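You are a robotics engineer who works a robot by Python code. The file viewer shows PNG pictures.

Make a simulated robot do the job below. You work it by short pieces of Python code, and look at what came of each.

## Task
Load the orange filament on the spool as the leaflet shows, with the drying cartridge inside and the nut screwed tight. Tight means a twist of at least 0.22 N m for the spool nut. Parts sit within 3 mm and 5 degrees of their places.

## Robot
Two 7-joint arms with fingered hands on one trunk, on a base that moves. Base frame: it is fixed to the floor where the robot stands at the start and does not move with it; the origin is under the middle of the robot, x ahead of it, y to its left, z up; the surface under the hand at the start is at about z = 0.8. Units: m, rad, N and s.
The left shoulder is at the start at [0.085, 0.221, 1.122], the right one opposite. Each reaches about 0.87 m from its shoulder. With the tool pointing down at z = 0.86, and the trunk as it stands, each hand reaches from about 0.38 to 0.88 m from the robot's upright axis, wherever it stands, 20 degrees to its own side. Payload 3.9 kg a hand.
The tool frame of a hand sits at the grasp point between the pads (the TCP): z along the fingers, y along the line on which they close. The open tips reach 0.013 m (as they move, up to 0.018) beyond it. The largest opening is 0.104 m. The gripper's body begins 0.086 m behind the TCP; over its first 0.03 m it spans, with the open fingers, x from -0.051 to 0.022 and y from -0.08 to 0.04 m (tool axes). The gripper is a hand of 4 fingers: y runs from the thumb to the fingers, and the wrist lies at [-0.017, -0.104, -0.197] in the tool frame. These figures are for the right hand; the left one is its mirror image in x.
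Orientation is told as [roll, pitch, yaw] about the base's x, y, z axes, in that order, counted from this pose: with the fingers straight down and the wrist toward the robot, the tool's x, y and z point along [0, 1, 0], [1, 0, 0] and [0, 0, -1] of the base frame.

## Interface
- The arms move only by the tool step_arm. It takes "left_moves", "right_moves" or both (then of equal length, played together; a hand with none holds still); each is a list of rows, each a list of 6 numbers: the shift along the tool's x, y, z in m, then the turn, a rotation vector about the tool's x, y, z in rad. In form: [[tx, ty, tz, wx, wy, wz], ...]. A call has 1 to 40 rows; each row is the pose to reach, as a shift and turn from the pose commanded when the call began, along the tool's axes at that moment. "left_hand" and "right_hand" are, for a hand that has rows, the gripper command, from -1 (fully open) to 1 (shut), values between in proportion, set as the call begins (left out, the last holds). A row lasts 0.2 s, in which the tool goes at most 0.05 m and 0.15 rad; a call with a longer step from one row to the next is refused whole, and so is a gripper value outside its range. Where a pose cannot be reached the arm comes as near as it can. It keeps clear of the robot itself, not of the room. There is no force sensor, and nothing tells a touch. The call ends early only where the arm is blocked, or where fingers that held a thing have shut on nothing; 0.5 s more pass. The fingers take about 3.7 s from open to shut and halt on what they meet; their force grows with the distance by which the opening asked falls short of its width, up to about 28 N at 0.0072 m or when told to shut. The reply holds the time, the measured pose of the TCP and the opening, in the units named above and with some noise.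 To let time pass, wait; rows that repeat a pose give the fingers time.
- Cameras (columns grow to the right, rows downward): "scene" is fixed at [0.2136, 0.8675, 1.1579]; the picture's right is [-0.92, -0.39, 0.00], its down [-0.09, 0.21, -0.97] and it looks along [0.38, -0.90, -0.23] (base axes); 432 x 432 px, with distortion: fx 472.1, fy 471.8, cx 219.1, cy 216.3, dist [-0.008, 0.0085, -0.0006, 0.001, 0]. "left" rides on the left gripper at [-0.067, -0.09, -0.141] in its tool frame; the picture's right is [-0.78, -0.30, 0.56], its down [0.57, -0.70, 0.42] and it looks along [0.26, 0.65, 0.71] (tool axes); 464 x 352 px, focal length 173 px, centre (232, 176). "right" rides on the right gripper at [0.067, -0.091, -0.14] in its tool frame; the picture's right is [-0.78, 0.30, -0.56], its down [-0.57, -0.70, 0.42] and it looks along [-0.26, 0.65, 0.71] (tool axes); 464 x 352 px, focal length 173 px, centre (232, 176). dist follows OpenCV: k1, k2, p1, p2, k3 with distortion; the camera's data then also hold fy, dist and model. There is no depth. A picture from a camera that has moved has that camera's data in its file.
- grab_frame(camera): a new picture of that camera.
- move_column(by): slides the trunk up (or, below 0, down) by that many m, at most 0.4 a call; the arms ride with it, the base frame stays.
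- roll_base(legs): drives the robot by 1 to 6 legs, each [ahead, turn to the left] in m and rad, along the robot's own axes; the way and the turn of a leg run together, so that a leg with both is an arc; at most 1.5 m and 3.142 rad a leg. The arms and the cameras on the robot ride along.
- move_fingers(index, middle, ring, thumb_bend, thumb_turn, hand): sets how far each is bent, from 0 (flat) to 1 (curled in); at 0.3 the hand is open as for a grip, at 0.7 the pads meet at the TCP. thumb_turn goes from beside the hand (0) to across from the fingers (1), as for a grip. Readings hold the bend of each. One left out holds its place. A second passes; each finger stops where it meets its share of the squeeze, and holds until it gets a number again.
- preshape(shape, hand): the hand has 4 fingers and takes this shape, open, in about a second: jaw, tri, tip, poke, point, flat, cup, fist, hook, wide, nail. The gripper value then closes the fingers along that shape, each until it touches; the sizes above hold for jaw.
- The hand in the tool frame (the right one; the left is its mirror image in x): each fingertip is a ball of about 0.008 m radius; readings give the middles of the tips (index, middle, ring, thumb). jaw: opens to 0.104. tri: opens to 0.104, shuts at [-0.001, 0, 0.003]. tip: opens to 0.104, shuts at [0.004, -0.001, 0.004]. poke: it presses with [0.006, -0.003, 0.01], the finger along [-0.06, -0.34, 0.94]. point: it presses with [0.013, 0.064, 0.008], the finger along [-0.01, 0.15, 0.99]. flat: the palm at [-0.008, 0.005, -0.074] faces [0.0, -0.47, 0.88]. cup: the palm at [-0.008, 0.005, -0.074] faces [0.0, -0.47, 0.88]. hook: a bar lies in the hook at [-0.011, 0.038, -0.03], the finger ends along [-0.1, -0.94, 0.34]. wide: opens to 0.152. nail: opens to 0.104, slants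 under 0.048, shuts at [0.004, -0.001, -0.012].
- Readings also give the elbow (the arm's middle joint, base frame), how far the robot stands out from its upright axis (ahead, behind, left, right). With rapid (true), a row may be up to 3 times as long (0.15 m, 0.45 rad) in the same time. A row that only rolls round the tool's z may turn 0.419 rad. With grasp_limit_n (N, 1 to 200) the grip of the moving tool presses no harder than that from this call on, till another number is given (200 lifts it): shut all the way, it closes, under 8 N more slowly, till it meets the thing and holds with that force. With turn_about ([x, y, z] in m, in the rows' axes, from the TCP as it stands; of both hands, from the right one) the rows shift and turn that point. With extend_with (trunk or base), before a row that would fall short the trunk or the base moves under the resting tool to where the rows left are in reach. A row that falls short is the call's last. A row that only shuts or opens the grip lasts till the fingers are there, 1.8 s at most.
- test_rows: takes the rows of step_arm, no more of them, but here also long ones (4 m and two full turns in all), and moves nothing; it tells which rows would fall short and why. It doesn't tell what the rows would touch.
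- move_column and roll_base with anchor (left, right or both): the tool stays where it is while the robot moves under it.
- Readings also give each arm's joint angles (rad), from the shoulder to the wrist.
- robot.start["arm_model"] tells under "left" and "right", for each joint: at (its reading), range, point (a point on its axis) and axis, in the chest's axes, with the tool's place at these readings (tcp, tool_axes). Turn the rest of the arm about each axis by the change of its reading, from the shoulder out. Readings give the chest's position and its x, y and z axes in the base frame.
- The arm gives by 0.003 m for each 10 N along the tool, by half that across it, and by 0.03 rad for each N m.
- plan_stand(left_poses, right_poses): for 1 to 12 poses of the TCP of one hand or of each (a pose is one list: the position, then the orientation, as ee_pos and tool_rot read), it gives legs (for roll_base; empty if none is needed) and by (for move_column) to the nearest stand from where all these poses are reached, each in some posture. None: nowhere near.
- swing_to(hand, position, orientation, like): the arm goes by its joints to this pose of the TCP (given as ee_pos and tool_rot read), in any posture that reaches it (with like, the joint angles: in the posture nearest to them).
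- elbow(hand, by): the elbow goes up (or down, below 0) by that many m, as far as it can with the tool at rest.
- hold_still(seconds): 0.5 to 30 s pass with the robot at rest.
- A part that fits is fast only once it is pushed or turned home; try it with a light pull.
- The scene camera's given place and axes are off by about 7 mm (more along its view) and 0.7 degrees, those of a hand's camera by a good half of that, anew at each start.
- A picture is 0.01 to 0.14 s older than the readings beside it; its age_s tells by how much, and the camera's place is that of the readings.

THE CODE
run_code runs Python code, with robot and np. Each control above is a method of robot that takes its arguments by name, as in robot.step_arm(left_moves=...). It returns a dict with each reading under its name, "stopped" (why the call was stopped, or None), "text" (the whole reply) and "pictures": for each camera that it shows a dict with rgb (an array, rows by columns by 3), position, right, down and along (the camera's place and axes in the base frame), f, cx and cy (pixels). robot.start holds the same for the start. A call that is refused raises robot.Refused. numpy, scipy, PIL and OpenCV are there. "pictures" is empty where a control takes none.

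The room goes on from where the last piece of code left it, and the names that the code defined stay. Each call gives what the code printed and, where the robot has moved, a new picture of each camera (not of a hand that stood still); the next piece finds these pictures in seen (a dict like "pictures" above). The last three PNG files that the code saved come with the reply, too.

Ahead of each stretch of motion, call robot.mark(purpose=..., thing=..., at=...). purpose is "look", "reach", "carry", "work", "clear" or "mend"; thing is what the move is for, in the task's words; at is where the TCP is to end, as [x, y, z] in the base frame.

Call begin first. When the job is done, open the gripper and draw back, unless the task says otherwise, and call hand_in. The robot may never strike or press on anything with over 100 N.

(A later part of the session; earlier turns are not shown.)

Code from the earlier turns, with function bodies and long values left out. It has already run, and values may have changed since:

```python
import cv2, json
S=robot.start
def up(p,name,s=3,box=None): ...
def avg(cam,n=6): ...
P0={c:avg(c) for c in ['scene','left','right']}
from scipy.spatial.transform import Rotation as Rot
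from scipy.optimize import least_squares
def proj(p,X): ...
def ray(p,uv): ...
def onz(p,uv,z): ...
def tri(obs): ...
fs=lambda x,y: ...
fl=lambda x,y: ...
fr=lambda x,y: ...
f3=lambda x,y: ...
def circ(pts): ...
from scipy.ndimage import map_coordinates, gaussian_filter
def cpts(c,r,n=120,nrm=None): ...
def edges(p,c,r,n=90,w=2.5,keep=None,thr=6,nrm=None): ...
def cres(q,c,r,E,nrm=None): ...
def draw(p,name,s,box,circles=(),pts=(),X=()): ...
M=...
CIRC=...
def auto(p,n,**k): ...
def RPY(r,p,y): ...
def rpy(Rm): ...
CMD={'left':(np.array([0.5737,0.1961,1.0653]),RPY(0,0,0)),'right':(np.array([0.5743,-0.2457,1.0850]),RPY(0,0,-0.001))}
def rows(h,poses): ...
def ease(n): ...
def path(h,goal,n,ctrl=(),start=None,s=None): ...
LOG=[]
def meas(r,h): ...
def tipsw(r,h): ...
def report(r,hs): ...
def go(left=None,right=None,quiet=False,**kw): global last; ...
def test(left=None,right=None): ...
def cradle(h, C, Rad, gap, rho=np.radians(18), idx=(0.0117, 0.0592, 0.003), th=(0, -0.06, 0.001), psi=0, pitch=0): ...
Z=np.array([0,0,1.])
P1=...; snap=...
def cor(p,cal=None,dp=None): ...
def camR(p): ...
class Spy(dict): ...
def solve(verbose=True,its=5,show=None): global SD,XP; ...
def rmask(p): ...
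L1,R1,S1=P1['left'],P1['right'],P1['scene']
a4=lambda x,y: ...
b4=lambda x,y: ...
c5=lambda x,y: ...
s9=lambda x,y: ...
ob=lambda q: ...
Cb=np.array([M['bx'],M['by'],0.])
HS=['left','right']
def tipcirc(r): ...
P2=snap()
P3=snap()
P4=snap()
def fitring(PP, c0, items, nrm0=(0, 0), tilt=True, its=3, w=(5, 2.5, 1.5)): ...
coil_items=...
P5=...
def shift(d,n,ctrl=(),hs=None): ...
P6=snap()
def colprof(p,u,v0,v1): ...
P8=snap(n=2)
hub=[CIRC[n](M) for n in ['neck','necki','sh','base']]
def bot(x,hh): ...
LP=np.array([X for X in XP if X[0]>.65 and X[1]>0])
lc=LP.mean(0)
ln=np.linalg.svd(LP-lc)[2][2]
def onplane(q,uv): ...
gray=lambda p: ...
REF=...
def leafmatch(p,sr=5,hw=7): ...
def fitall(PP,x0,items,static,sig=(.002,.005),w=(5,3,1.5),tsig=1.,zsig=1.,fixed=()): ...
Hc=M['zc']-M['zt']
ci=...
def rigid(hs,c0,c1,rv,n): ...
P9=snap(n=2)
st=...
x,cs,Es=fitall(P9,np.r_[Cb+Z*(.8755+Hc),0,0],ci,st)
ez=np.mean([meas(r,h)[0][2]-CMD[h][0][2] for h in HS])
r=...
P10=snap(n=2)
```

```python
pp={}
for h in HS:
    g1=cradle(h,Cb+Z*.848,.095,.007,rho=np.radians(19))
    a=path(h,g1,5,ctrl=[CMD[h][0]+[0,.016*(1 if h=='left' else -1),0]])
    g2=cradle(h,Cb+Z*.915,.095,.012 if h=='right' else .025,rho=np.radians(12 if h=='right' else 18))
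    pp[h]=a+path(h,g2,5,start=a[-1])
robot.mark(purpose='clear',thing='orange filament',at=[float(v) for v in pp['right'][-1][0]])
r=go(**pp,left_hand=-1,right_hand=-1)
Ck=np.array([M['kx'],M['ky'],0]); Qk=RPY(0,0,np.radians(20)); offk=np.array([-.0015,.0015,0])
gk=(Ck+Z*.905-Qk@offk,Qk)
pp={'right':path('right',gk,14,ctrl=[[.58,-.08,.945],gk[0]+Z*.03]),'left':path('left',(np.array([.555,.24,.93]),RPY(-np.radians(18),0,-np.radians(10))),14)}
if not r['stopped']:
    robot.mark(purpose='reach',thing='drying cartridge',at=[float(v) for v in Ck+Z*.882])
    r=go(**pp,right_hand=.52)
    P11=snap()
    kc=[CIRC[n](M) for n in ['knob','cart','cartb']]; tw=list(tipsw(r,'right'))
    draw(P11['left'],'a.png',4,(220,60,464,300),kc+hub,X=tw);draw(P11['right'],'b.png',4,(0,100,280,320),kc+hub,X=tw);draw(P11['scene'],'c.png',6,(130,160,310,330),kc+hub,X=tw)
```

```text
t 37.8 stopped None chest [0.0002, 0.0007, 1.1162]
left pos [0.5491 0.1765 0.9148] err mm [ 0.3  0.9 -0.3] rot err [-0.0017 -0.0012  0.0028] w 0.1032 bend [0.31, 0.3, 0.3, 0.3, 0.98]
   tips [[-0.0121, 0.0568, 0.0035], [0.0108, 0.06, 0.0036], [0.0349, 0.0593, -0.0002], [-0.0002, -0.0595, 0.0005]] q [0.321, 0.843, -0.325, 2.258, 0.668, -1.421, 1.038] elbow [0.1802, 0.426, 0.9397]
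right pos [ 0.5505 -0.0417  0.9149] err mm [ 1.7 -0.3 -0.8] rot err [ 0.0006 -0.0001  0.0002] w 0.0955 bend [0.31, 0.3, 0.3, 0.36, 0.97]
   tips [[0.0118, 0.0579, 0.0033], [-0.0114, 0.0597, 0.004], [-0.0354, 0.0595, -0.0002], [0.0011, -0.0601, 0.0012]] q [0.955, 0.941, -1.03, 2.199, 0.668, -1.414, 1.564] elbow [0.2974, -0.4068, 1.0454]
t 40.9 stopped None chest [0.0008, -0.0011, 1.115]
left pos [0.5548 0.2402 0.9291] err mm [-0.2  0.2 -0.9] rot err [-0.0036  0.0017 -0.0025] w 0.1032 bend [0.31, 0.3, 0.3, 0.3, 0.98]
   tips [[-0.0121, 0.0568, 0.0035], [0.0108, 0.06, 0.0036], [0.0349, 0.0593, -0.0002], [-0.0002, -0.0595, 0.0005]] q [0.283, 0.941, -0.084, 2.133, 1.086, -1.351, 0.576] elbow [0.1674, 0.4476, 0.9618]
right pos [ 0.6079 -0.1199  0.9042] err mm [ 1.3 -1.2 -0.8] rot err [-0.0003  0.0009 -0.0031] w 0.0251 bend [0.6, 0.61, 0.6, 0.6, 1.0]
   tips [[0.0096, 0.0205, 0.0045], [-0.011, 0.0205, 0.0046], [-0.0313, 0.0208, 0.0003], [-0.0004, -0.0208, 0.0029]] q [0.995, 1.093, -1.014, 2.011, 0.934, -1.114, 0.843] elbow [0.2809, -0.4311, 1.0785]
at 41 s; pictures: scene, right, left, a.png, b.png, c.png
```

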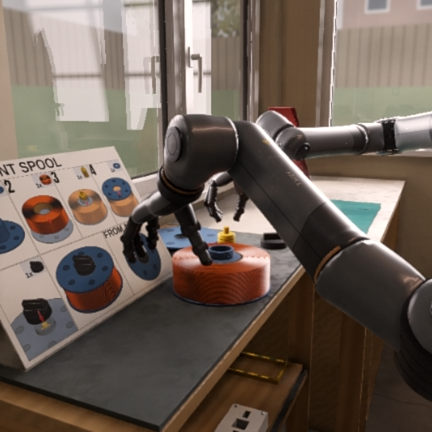

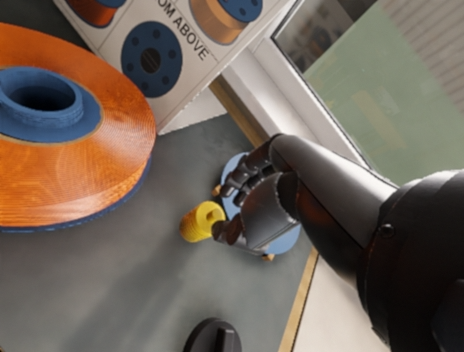

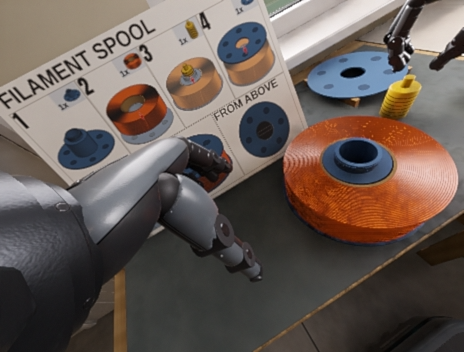

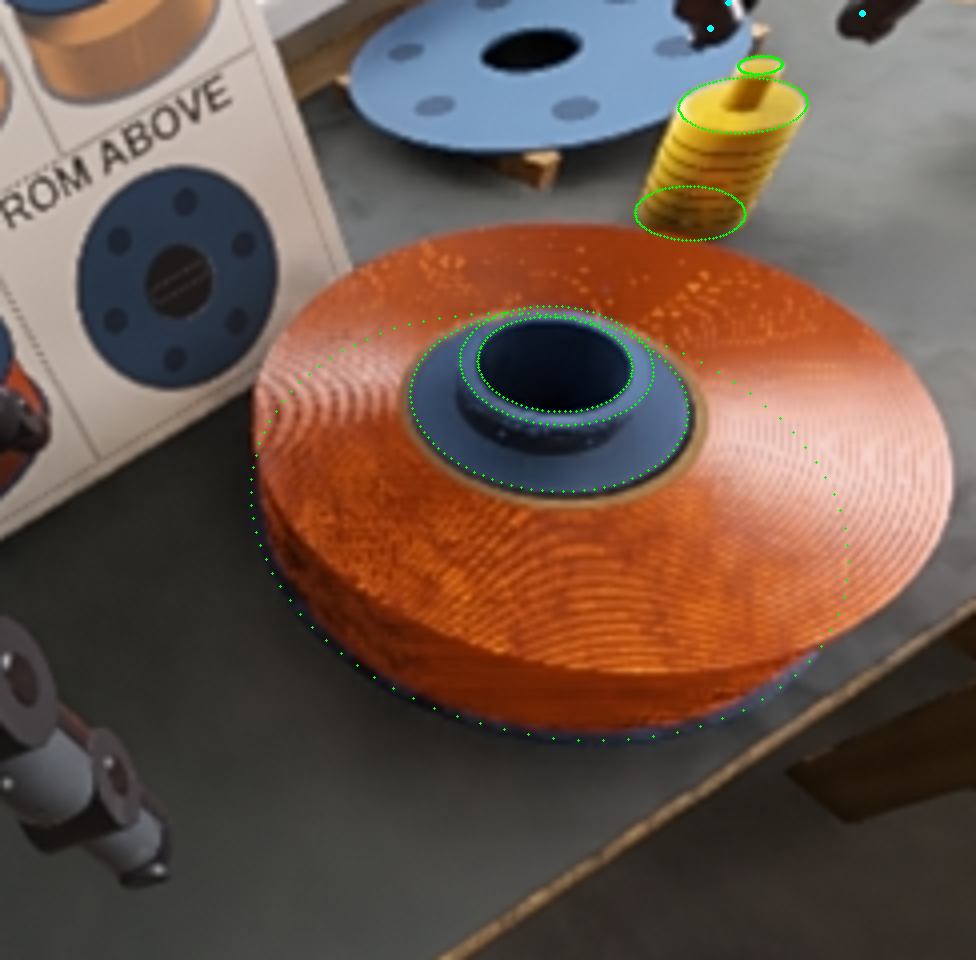

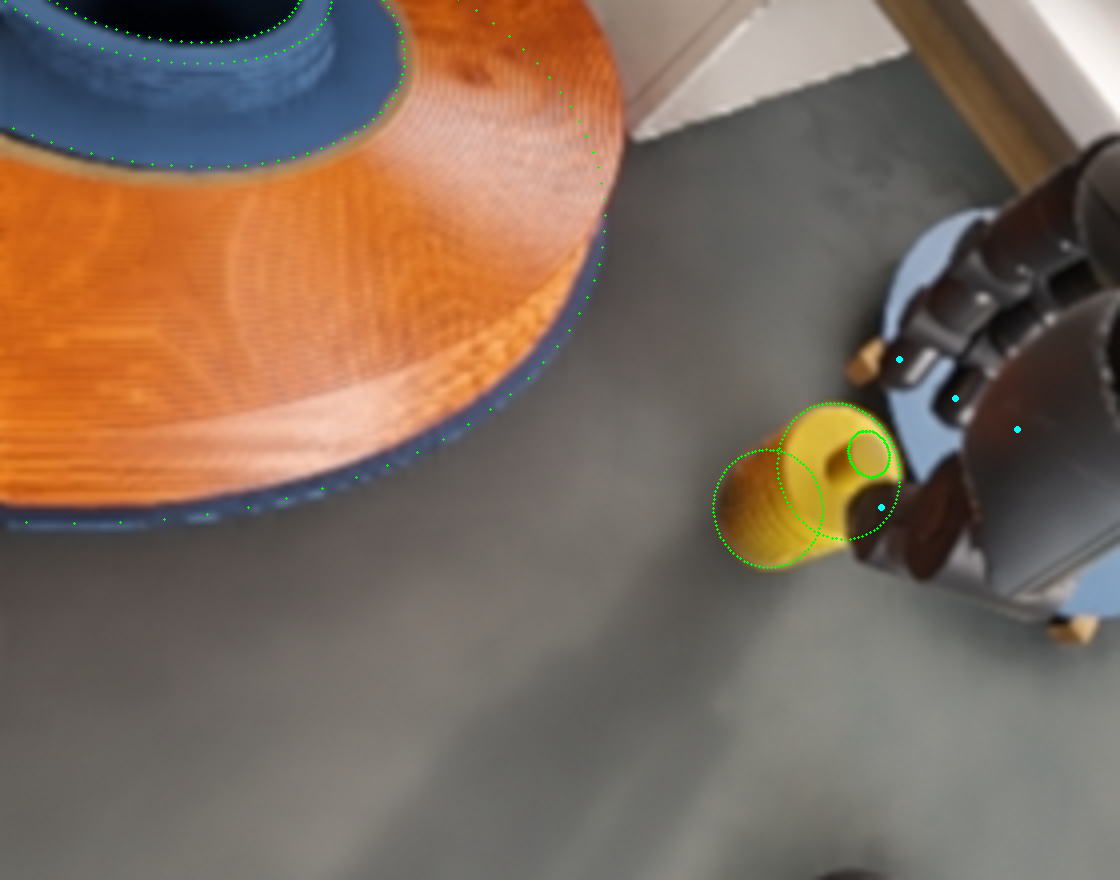

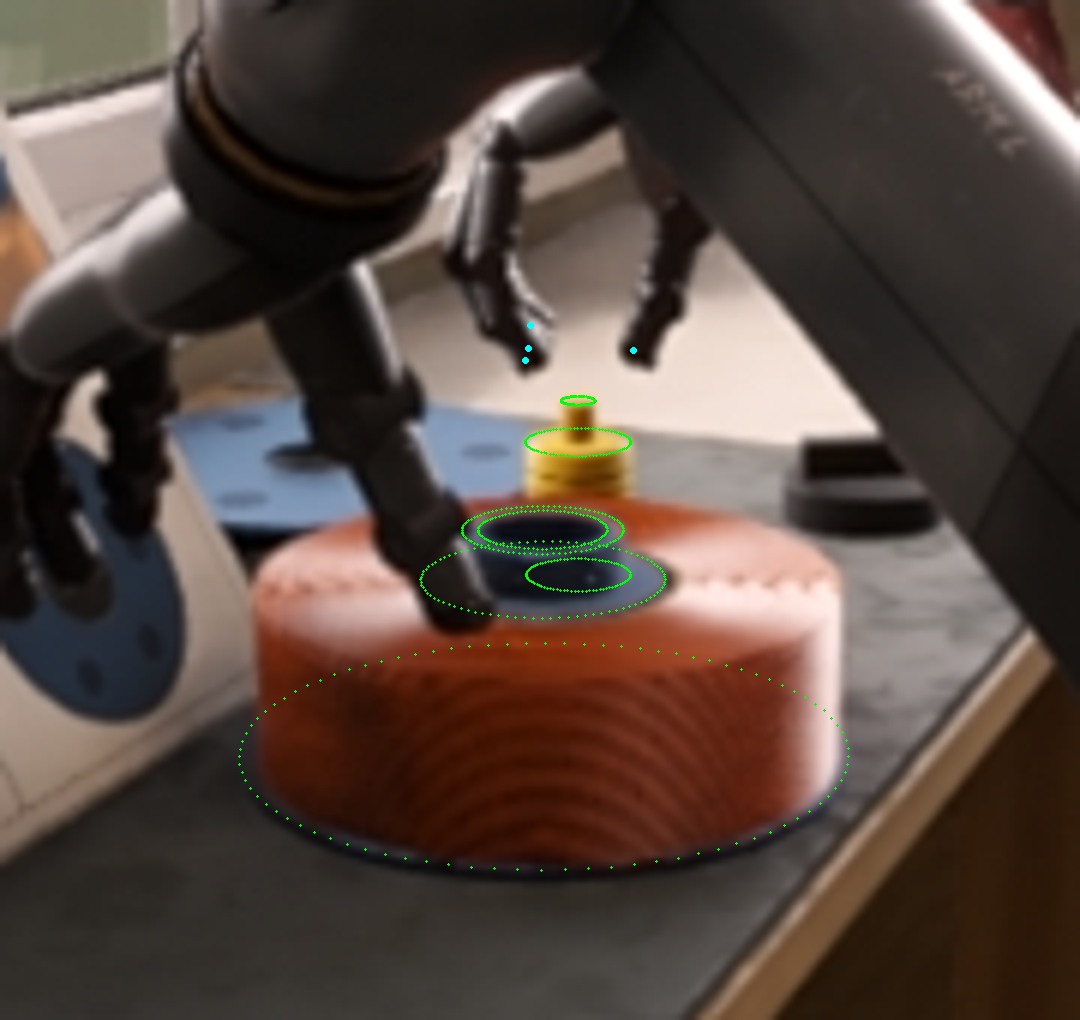

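```python
pairs=[(P0,S),(P1,LOG[0][1]),(P2,LOG[1][1]),(P3,LOG[2][1]),(P4,LOG[3][1]),(P5,LOG[4][1]),(P6,LOG[5][1]),(P8,LOG[6][1]),(P9,LOG[7][1]),(P10,LOG[9][1]),(P11,LOG[11][1])]
MT={}
for h in HS:
    T_=np.array([meas(rr,h)[1].T@(PP[h]['position']-meas(rr,h)[0]) for PP,rr in pairs]); Q_=Rot.from_matrix([meas(rr,h)[1].T@camR(PP[h]) for PP,rr in pairs])
    MT[h]=(T_.mean(0),Q_.mean().as_matrix()); print(h,T_.mean(0),T_.std(0),(Q_*Q_.mean().inv()).as_rotvec().std(0))
def tcp_from(p):
    q=cor(p,{p['cam']:np.zeros(6)}); Q=camR(q)@MT[p['cam']][1].T; return q['position']-Q@MT[p['cam']][0],Q
print('raw',tcp_from(P11['right'])[0],'cmd',CMD['right'][0])
Hk=M['zkb']-M['zt']; Hn=M['zk']-M['zkb']
ki=[('right',0,M['rkb'],lambda u,P:u[1]<212 and u[0]>198),('right',-Hk,M['rkb'],lambda u,P:u[0]<195 and u[1]>220),('left',0,M['rkb'],lambda u,P:u[1]<87 and not 401<u[0]<416),('left',Hn,M['rk'],lambda u,P:u[1]<77),('scene',0,M['rkb'],lambda u,P:u[1]<234 and not 222<u[0]<231)]
st=[('left','necki',None),('right','necki',lambda u,P:u[1]>95),('left','fli',None),('left','fl',lambda u,P:u[0]<380)]
x,cs,Es=fitall(P11,np.r_[Ck+Z*M['zkb'],0,0],ki,st,sig=(.001,.003),w=(2,1.5),tsig=1e-4)
for h in HS: print(h,'tcp',tcp_from(P11[h])[0],rpy(tcp_from(P11[h])[1]),CMD[h][0],rpy(CMD[h][1]))
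print(Ck)
draw(P11['right'],'b.png',10,(160,160,270,260),cs,Es['right'])
up(P11['right'],'a.png',8,(0,60,130,160))
```

```text
left [-0.0671 -0.0897 -0.1417] [0.0007 0.0008 0.0006] [0.001  0.0013 0.0017]
right [ 0.0674 -0.0904 -0.141 ] [0.0011 0.0008 0.0009] [0.0009 0.0014 0.0012]
raw [ 0.6081 -0.1201  0.9049] cmd [ 0.6066 -0.1187  0.905 ]
fit [ 0.6087 -0.1202  0.8645 -0.     -0.    ] sd [0.0003 0.0003 0.0003 0.0001 0.0001] cost 24.9 [30, 31, 32, 44, 25, 90, 39, 90, 58] {'left': 16, 'right': 6}
 dp left [-0.0001 -0.0005  0.0008] [0.0001 0.0005 0.0017]
 dp right [ 0.0003  0.0004 -0.0001] [ 0.0021  0.0015 -0.0017]
left tcp [0.555  0.2402 0.9298] [-0.316   0.0006 -0.1751] [0.555 0.24  0.93 ] [-0.3142  0.     -0.1745]
right tcp [ 0.6081 -0.1195  0.9045] [0.0007 0.0008 0.3455] [ 0.6066 -0.1187  0.905 ] [0.     0.     0.3491]
[ 0.6085 -0.1196  0.    ]
at 41 s; pictures: b.png, a.png
```

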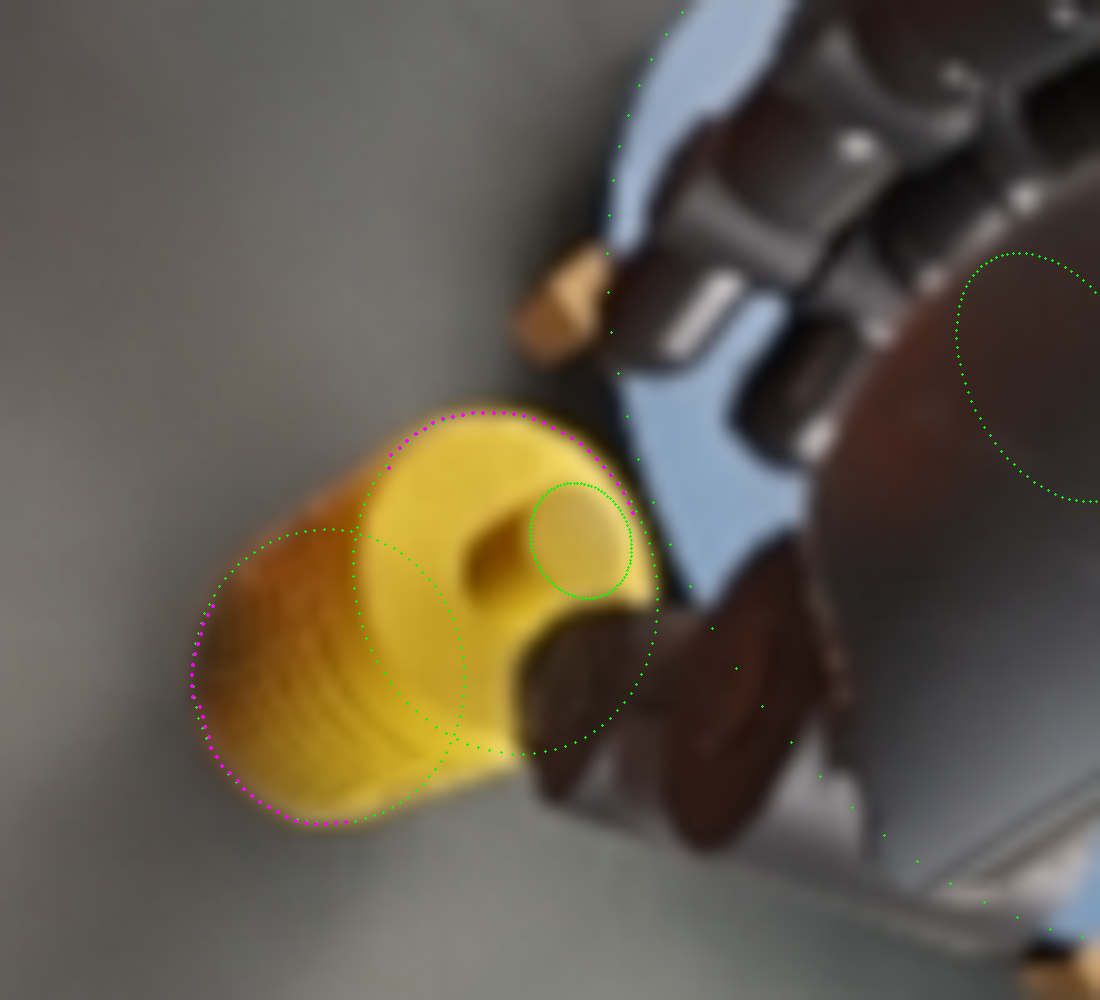

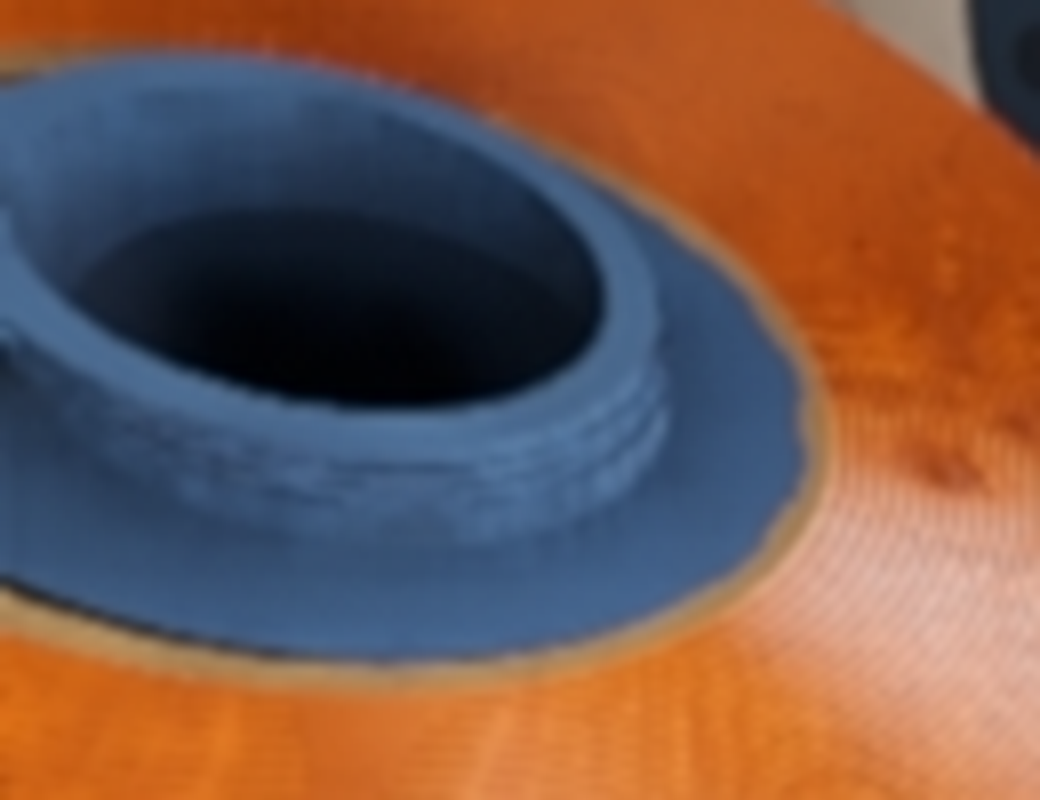

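```python
Ck=np.array([.6087,-.1201,0]); eR=np.array([.0015,-.0009,-.0005])
Qk=RPY(0,-.05,np.radians(20))
gk=(Ck+Z*.876-Qk@np.array([-.001,.0018,.0038])-eR,Qk)
r=go(right=path('right',gk,5))
r=go(right=[gk],right_hand=1,grasp_limit_n=10)
P12=snap()
tw=list(tipsw(r,'right')); print(np.array(tw)-Ck)
draw(P12['right'],'b.png',8,(160,160,270,260),kc,X=tw);draw(P12['scene'],'c.png',10,(190,190,270,270),kc,X=tw);draw(P12['left'],'a.png',8,(360,40,464,130),kc,X=tw)
```

```text
t 42.2 stopped None chest [0.0008, -0.0012, 1.115]
right pos [ 0.6052 -0.1189  0.8796] err mm [ 0.2  0.  -0.6] rot err [-0.0013  0.0006 -0.0011] w 0.0251 bend [0.6, 0.61, 0.6, 0.6, 1.0]
   tips [[0.0096, 0.0205, 0.0045], [-0.011, 0.0205, 0.0046], [-0.0313, 0.0208, 0.0003], [-0.0004, -0.0208, 0.0029]] q [0.918, 1.096, -1.031, 2.032, 0.808, -1.038, 0.89] elbow [0.2725, -0.4358, 1.0627]
t 43.7 stopped None chest [0.0008, -0.0012, 1.115]
right pos [ 0.6053 -0.119   0.8795] err mm [ 0.3 -0.1 -0.7] rot err [-0.0026  0.0012 -0.0022] w 0.0086 bend [0.7, 0.67, 0.71, 0.66, 1.0]
   tips [[0.0067, 0.0075, 0.0023], [-0.0107, 0.0119, 0.0037], [-0.0286, 0.005, -0.0005], [-0.0001, -0.0119, 0.0017]] q [0.918, 1.096, -1.031, 2.032, 0.808, -1.038, 0.89] elbow [0.2725, -0.4358, 1.0627]
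[[ 0.0015  0.01    0.8775]
 [ 0.0116 -0.0049  0.8764]
 [ 0.011  -0.0241  0.8803]
 [-0.0145 -0.003   0.8772]]
at 44 s; pictures: scene, right, b.png, c.png, a.png
```

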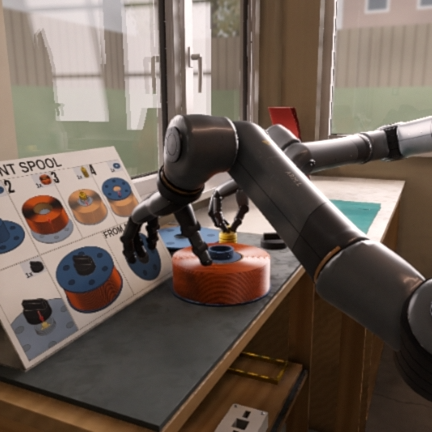

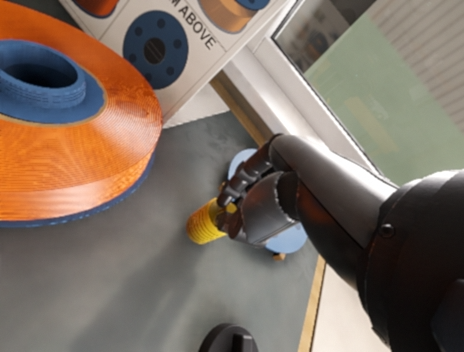

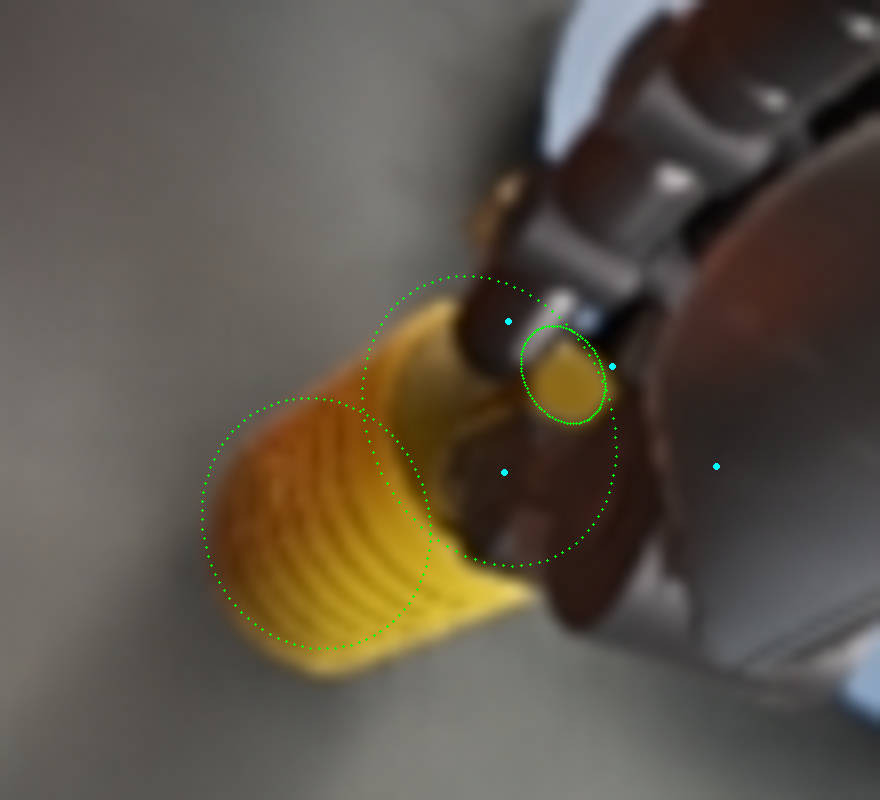

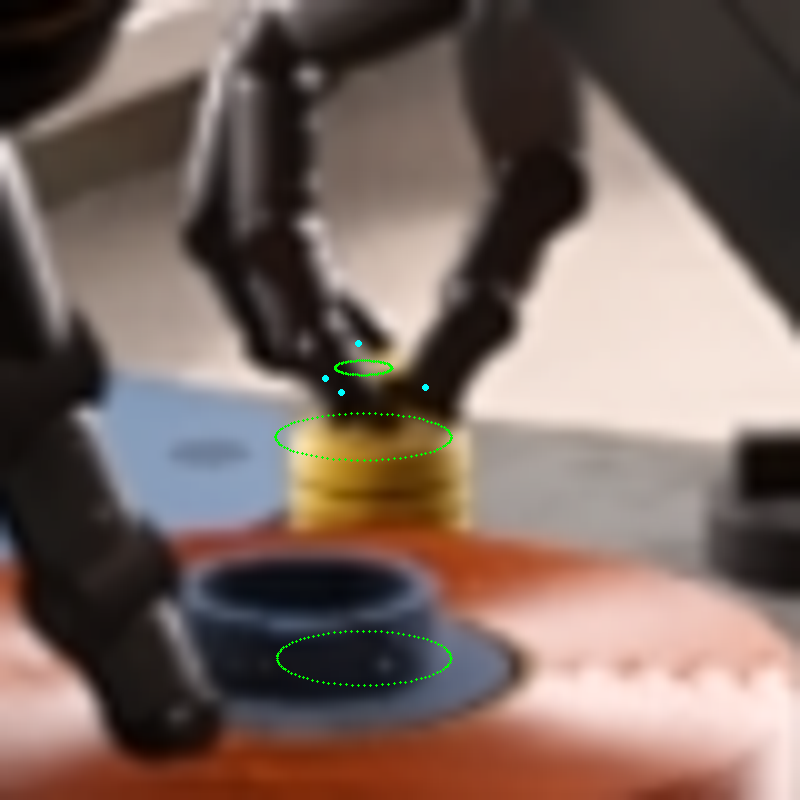

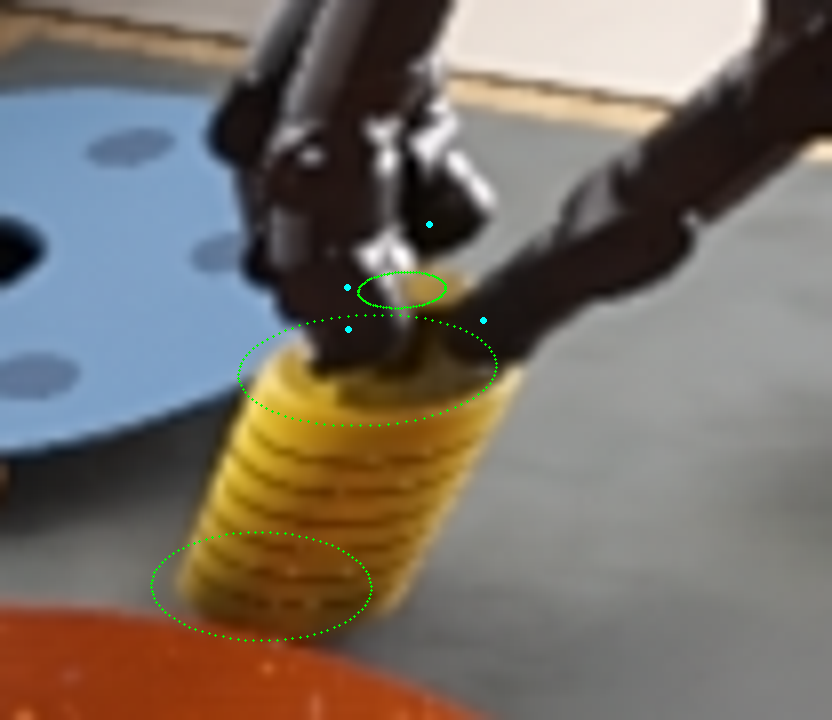

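```python
robot.mark(purpose='carry',thing='drying cartridge',at=[float(v) for v in Cb+Z*.9])
r=go(**shift(Z*.015,3,hs=['right']))
P13=snap(n=3)
def ymask(p):
    a=p['rgb'].astype(float); return (a[...,0]>70)&(a[...,1]>.55*a[...,0])&(a[...,2]<.55*a[...,1])
m1,m2=ymask(P12['right'])[190:260,175:240],ymask(P13['right'])[190:260,175:240]; iou=(m1&m2).sum()/(m1|m2).sum(); print(iou)
up(np.hstack([P12['right']['rgb'][170:260,170:260],P13['right']['rgb'][170:260,170:260]]),'b.png',7)
draw(P13['scene'],'c.png',10,(190,190,270,270),kc);draw(P13['left'],'a.png',8,(360,40,464,130),kc)
```

```text
t 44.7 stopped None chest [0.0009, -0.0012, 1.115]
right pos [ 0.6056 -0.1178  0.8953] err mm [0.6 1.1 0.1] rot err [-0.0009 -0.0003 -0.0011] w 0.0064 bend [0.7, 0.68, 0.71, 0.66, 1.0]
   tips [[0.0072, 0.0064, 0.004], [-0.0104, 0.0112, 0.0037], [-0.0298, 0.0038, 0.0003], [-0.0001, -0.0119, 0.0017]] q [0.939, 1.105, -1.012, 2.044, 0.841, -1.063, 0.885] elbow [0.2739, -0.4391, 1.0684]
0.8024007386888273
at 45 s; pictures: scene, right, b.png, c.png, a.png
```

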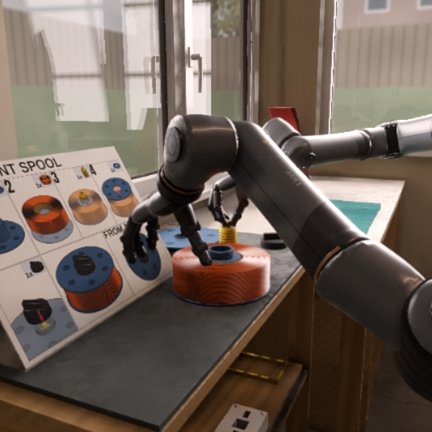

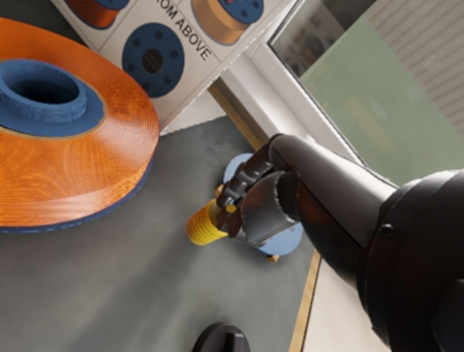

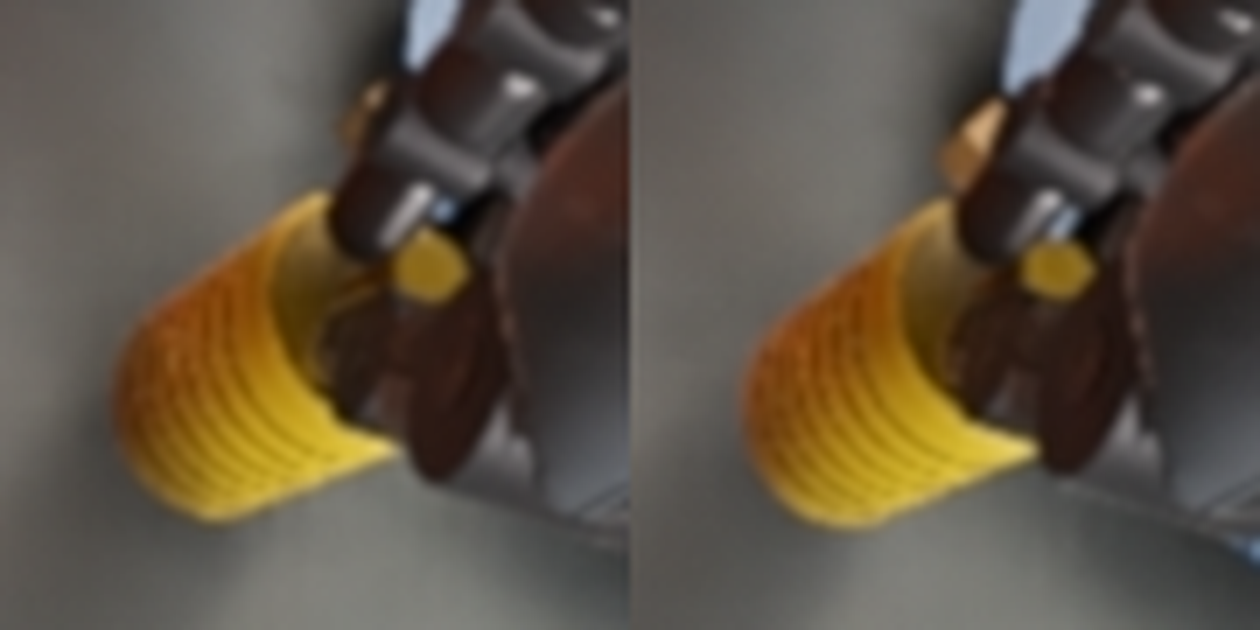

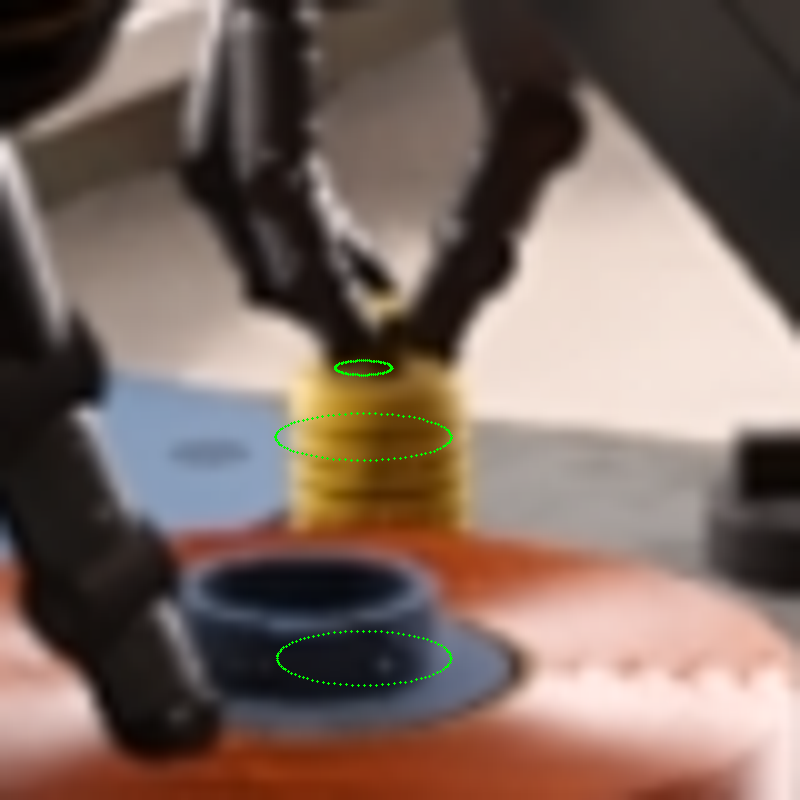

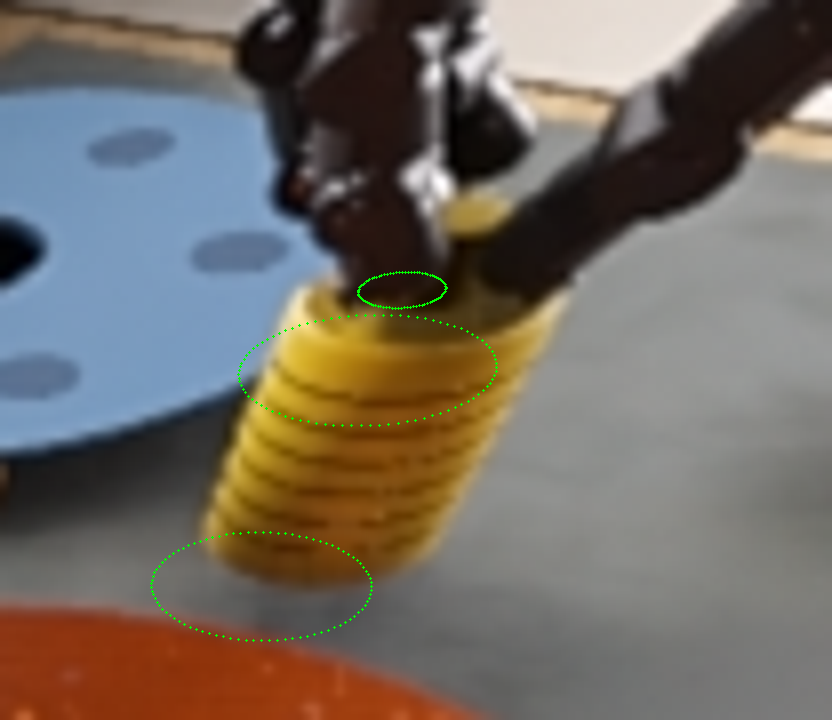

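```python
d=np.array([Cb[0]-.606,Cb[1]+.123,.072])
r=go(**shift(d,16,[(0,0,.085),(d[0]*.2,d[1]*.2,.09),(d[0]*.95,d[1]*.95,.085)],['right']))
P14=snap()
kk=[(Cb+Z*.897,.02),(Cb+Z*(.897+Hk),.02)]
draw(P14['right'],'b.png',9,(150,170,270,280),kk+hub);draw(P14['scene'],'c.png',10,(180,180,270,270),kk+hub);draw(P14['left'],'a.png',8,(310,70,440,190),kk+hub)
```

```text
t 48.1 stopped None chest [0.0008, -0.0012, 1.115]
right pos [0.5496 0.0627 0.9672] err mm [ 1.6 -1.9 -0. ] rot err [ 0.0006  0.0013 -0.002 ] w 0.0057 bend [0.7, 0.67, 0.71, 0.67, 1.0]
   tips [[0.0072, 0.0064, 0.004], [-0.0111, 0.0126, 0.0044], [-0.0298, 0.0038, 0.0003], [-0.0002, -0.0117, 0.0028]] q [1.264, 0.696, -1.117, 2.023, 0.812, -1.422, 1.201] elbow [0.3577, -0.3216, 1.0833]
at 48 s; pictures: scene, right, b.png, c.png, a.png
```

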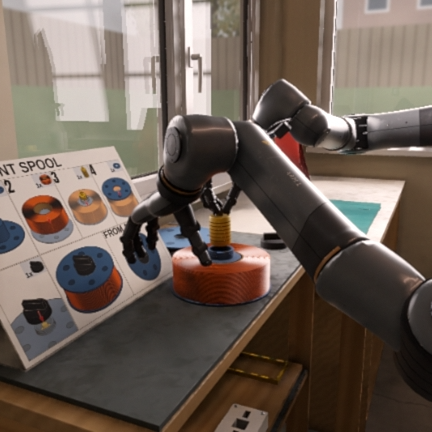

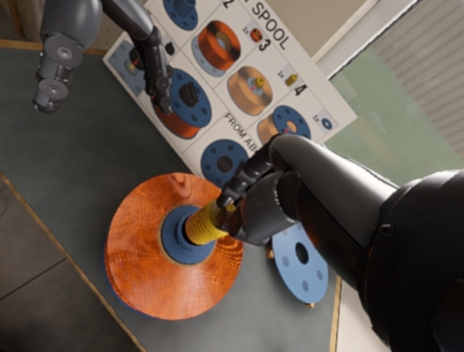

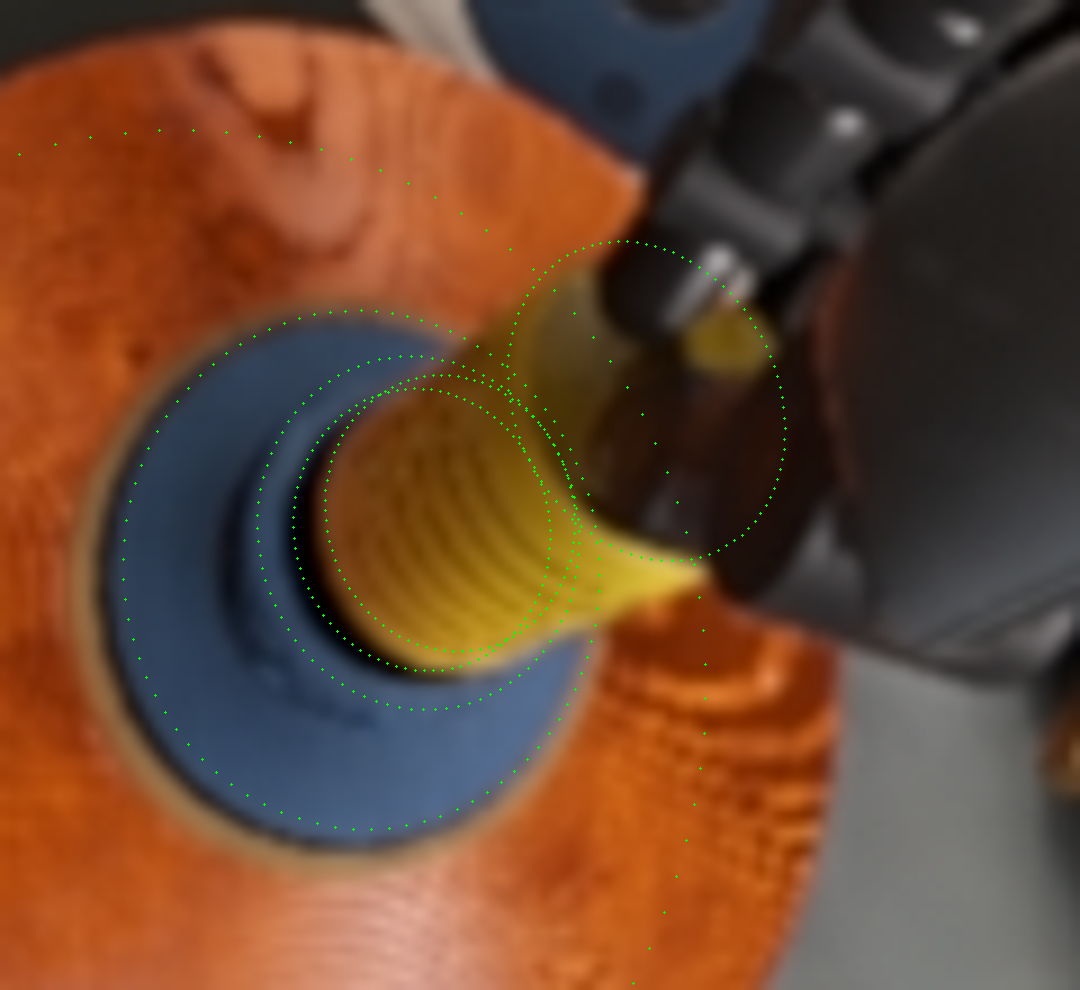

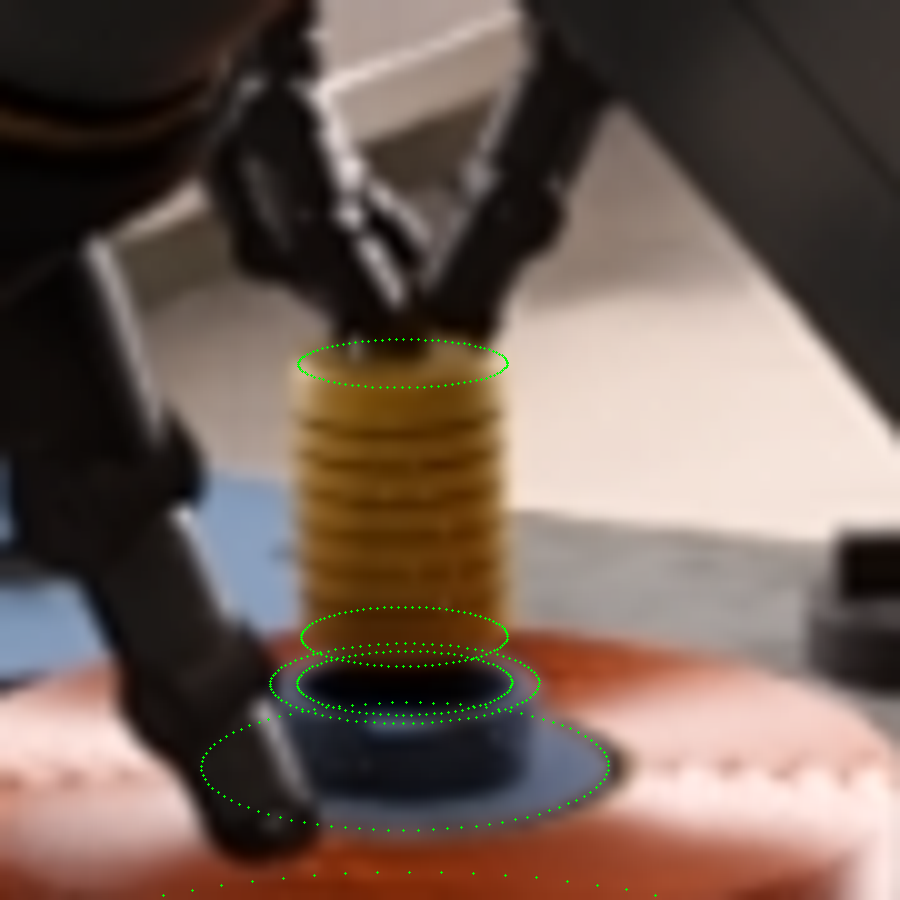

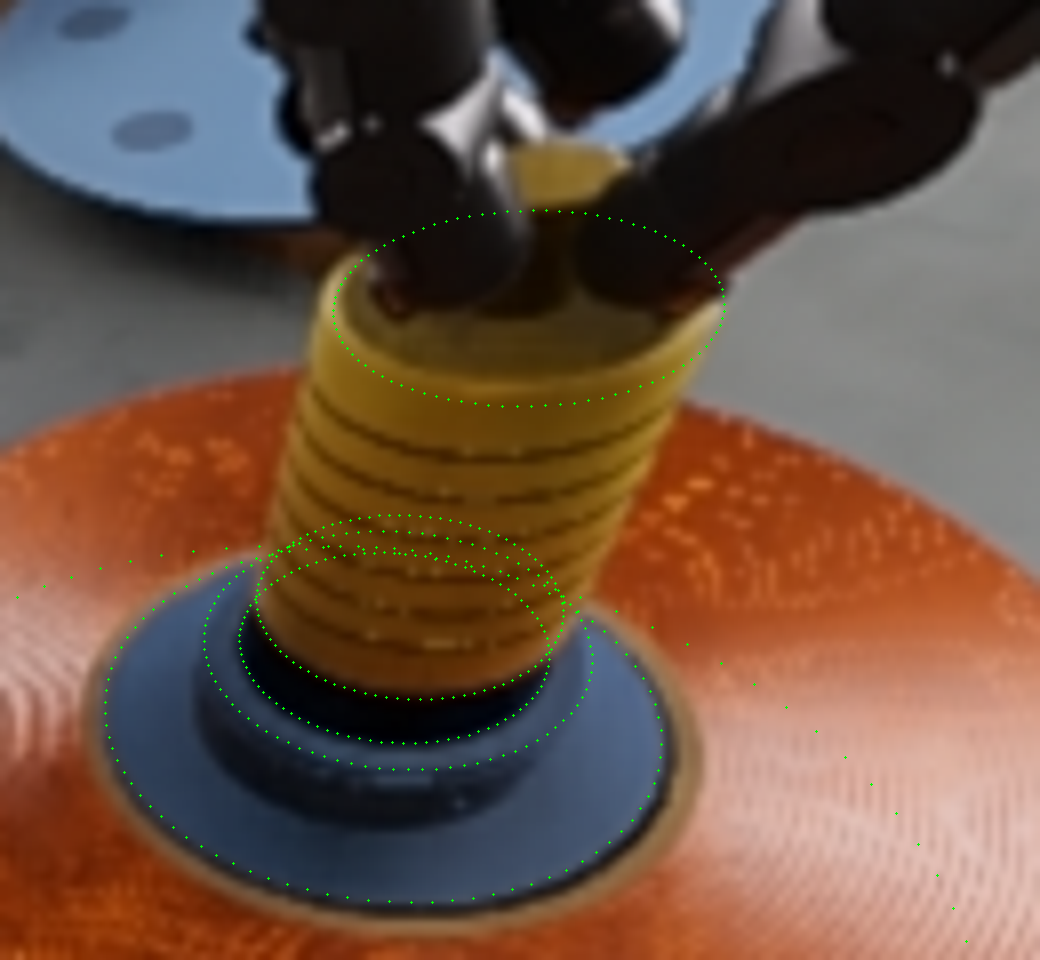

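```python
l8=lambda x,y:np.array([310+x/8,70+y/8]); r9=lambda x,y:np.array([150+x/9,170+y/9]); s10=lambda x,y:np.array([180+x/10,180+y/10])
Rk=.0202
ki=[('left',-Hk+.001,Rk,lambda u,P:u[1]>151),('right',-Hk+.001,Rk,lambda u,P:u[1]>222 and u[0]<203 and u[1]-u[0]>30),('scene',-Hk+.001,Rk,lambda u,P:u[1]>245)]
fx=[('left',-.001,Rk,np.array([l8(320,300),l8(335,262),l8(723,305)])),('scene',-.001,Rk,np.array([s10(292,368),s10(505,368)])),('right',-.001,Rk,np.array([r9(570,272),r9(690,580)])),
('left',Hn,.0062,np.array([l8(565,141),l8(525,148),l8(610,150)])),('right',Hn,.0062,np.array([r9(685,340),r9(777,345)]))]
st=[('left','necki',lambda u,P:u[1]>156),('left','sh',lambda u,P:u[1]>172 and u[0]>350),('right','necki',lambda u,P:u[1]>222 and u[0]<197 and u[1]-u[0]>35),('right','sh',lambda u,P:u[1]>235 and u[0]<195),('right','fli',None),('right','fl',lambda u,P:u[1]>262)]
x,cs,Es=fitall(P14,np.r_[Cb+Z*(.897+Hk),0,0],ki,st,sig=(.0015,.003),w=(3,2,1.5),fixed=fx); print(bot(x,Hk)-Cb)
draw(P14['right'],'b.png',9,(150,170,270,280),cs,Es['right']);draw(P14['scene'],'c.png',10,(180,180,270,270),cs,Es['scene']);draw(P14['left'],'a.png',8,(310,70,440,190),cs,Es['left'])
```

```text
fit [0.5515 0.0585 0.9501 0.0181 0.0494] sd [0.0005 0.0005 0.0003 0.0093 0.0097] cost 37.3 [30, 31, 24, 3, 2, 2, 3, 2, 33, 8, 28, 0, 90, 38] {'left': 18, 'right': 15}
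 dp left [-0.0009 -0.001  -0.001 ] [-0.     -0.0047  0.0025]
 dp right [0.0016 0.0004 0.0013] [ 0.0001  0.0002 -0.001 ]
[-0.0002 -0.0011  0.8957]
at 48 s; pictures: b.png, c.png, a.png
```

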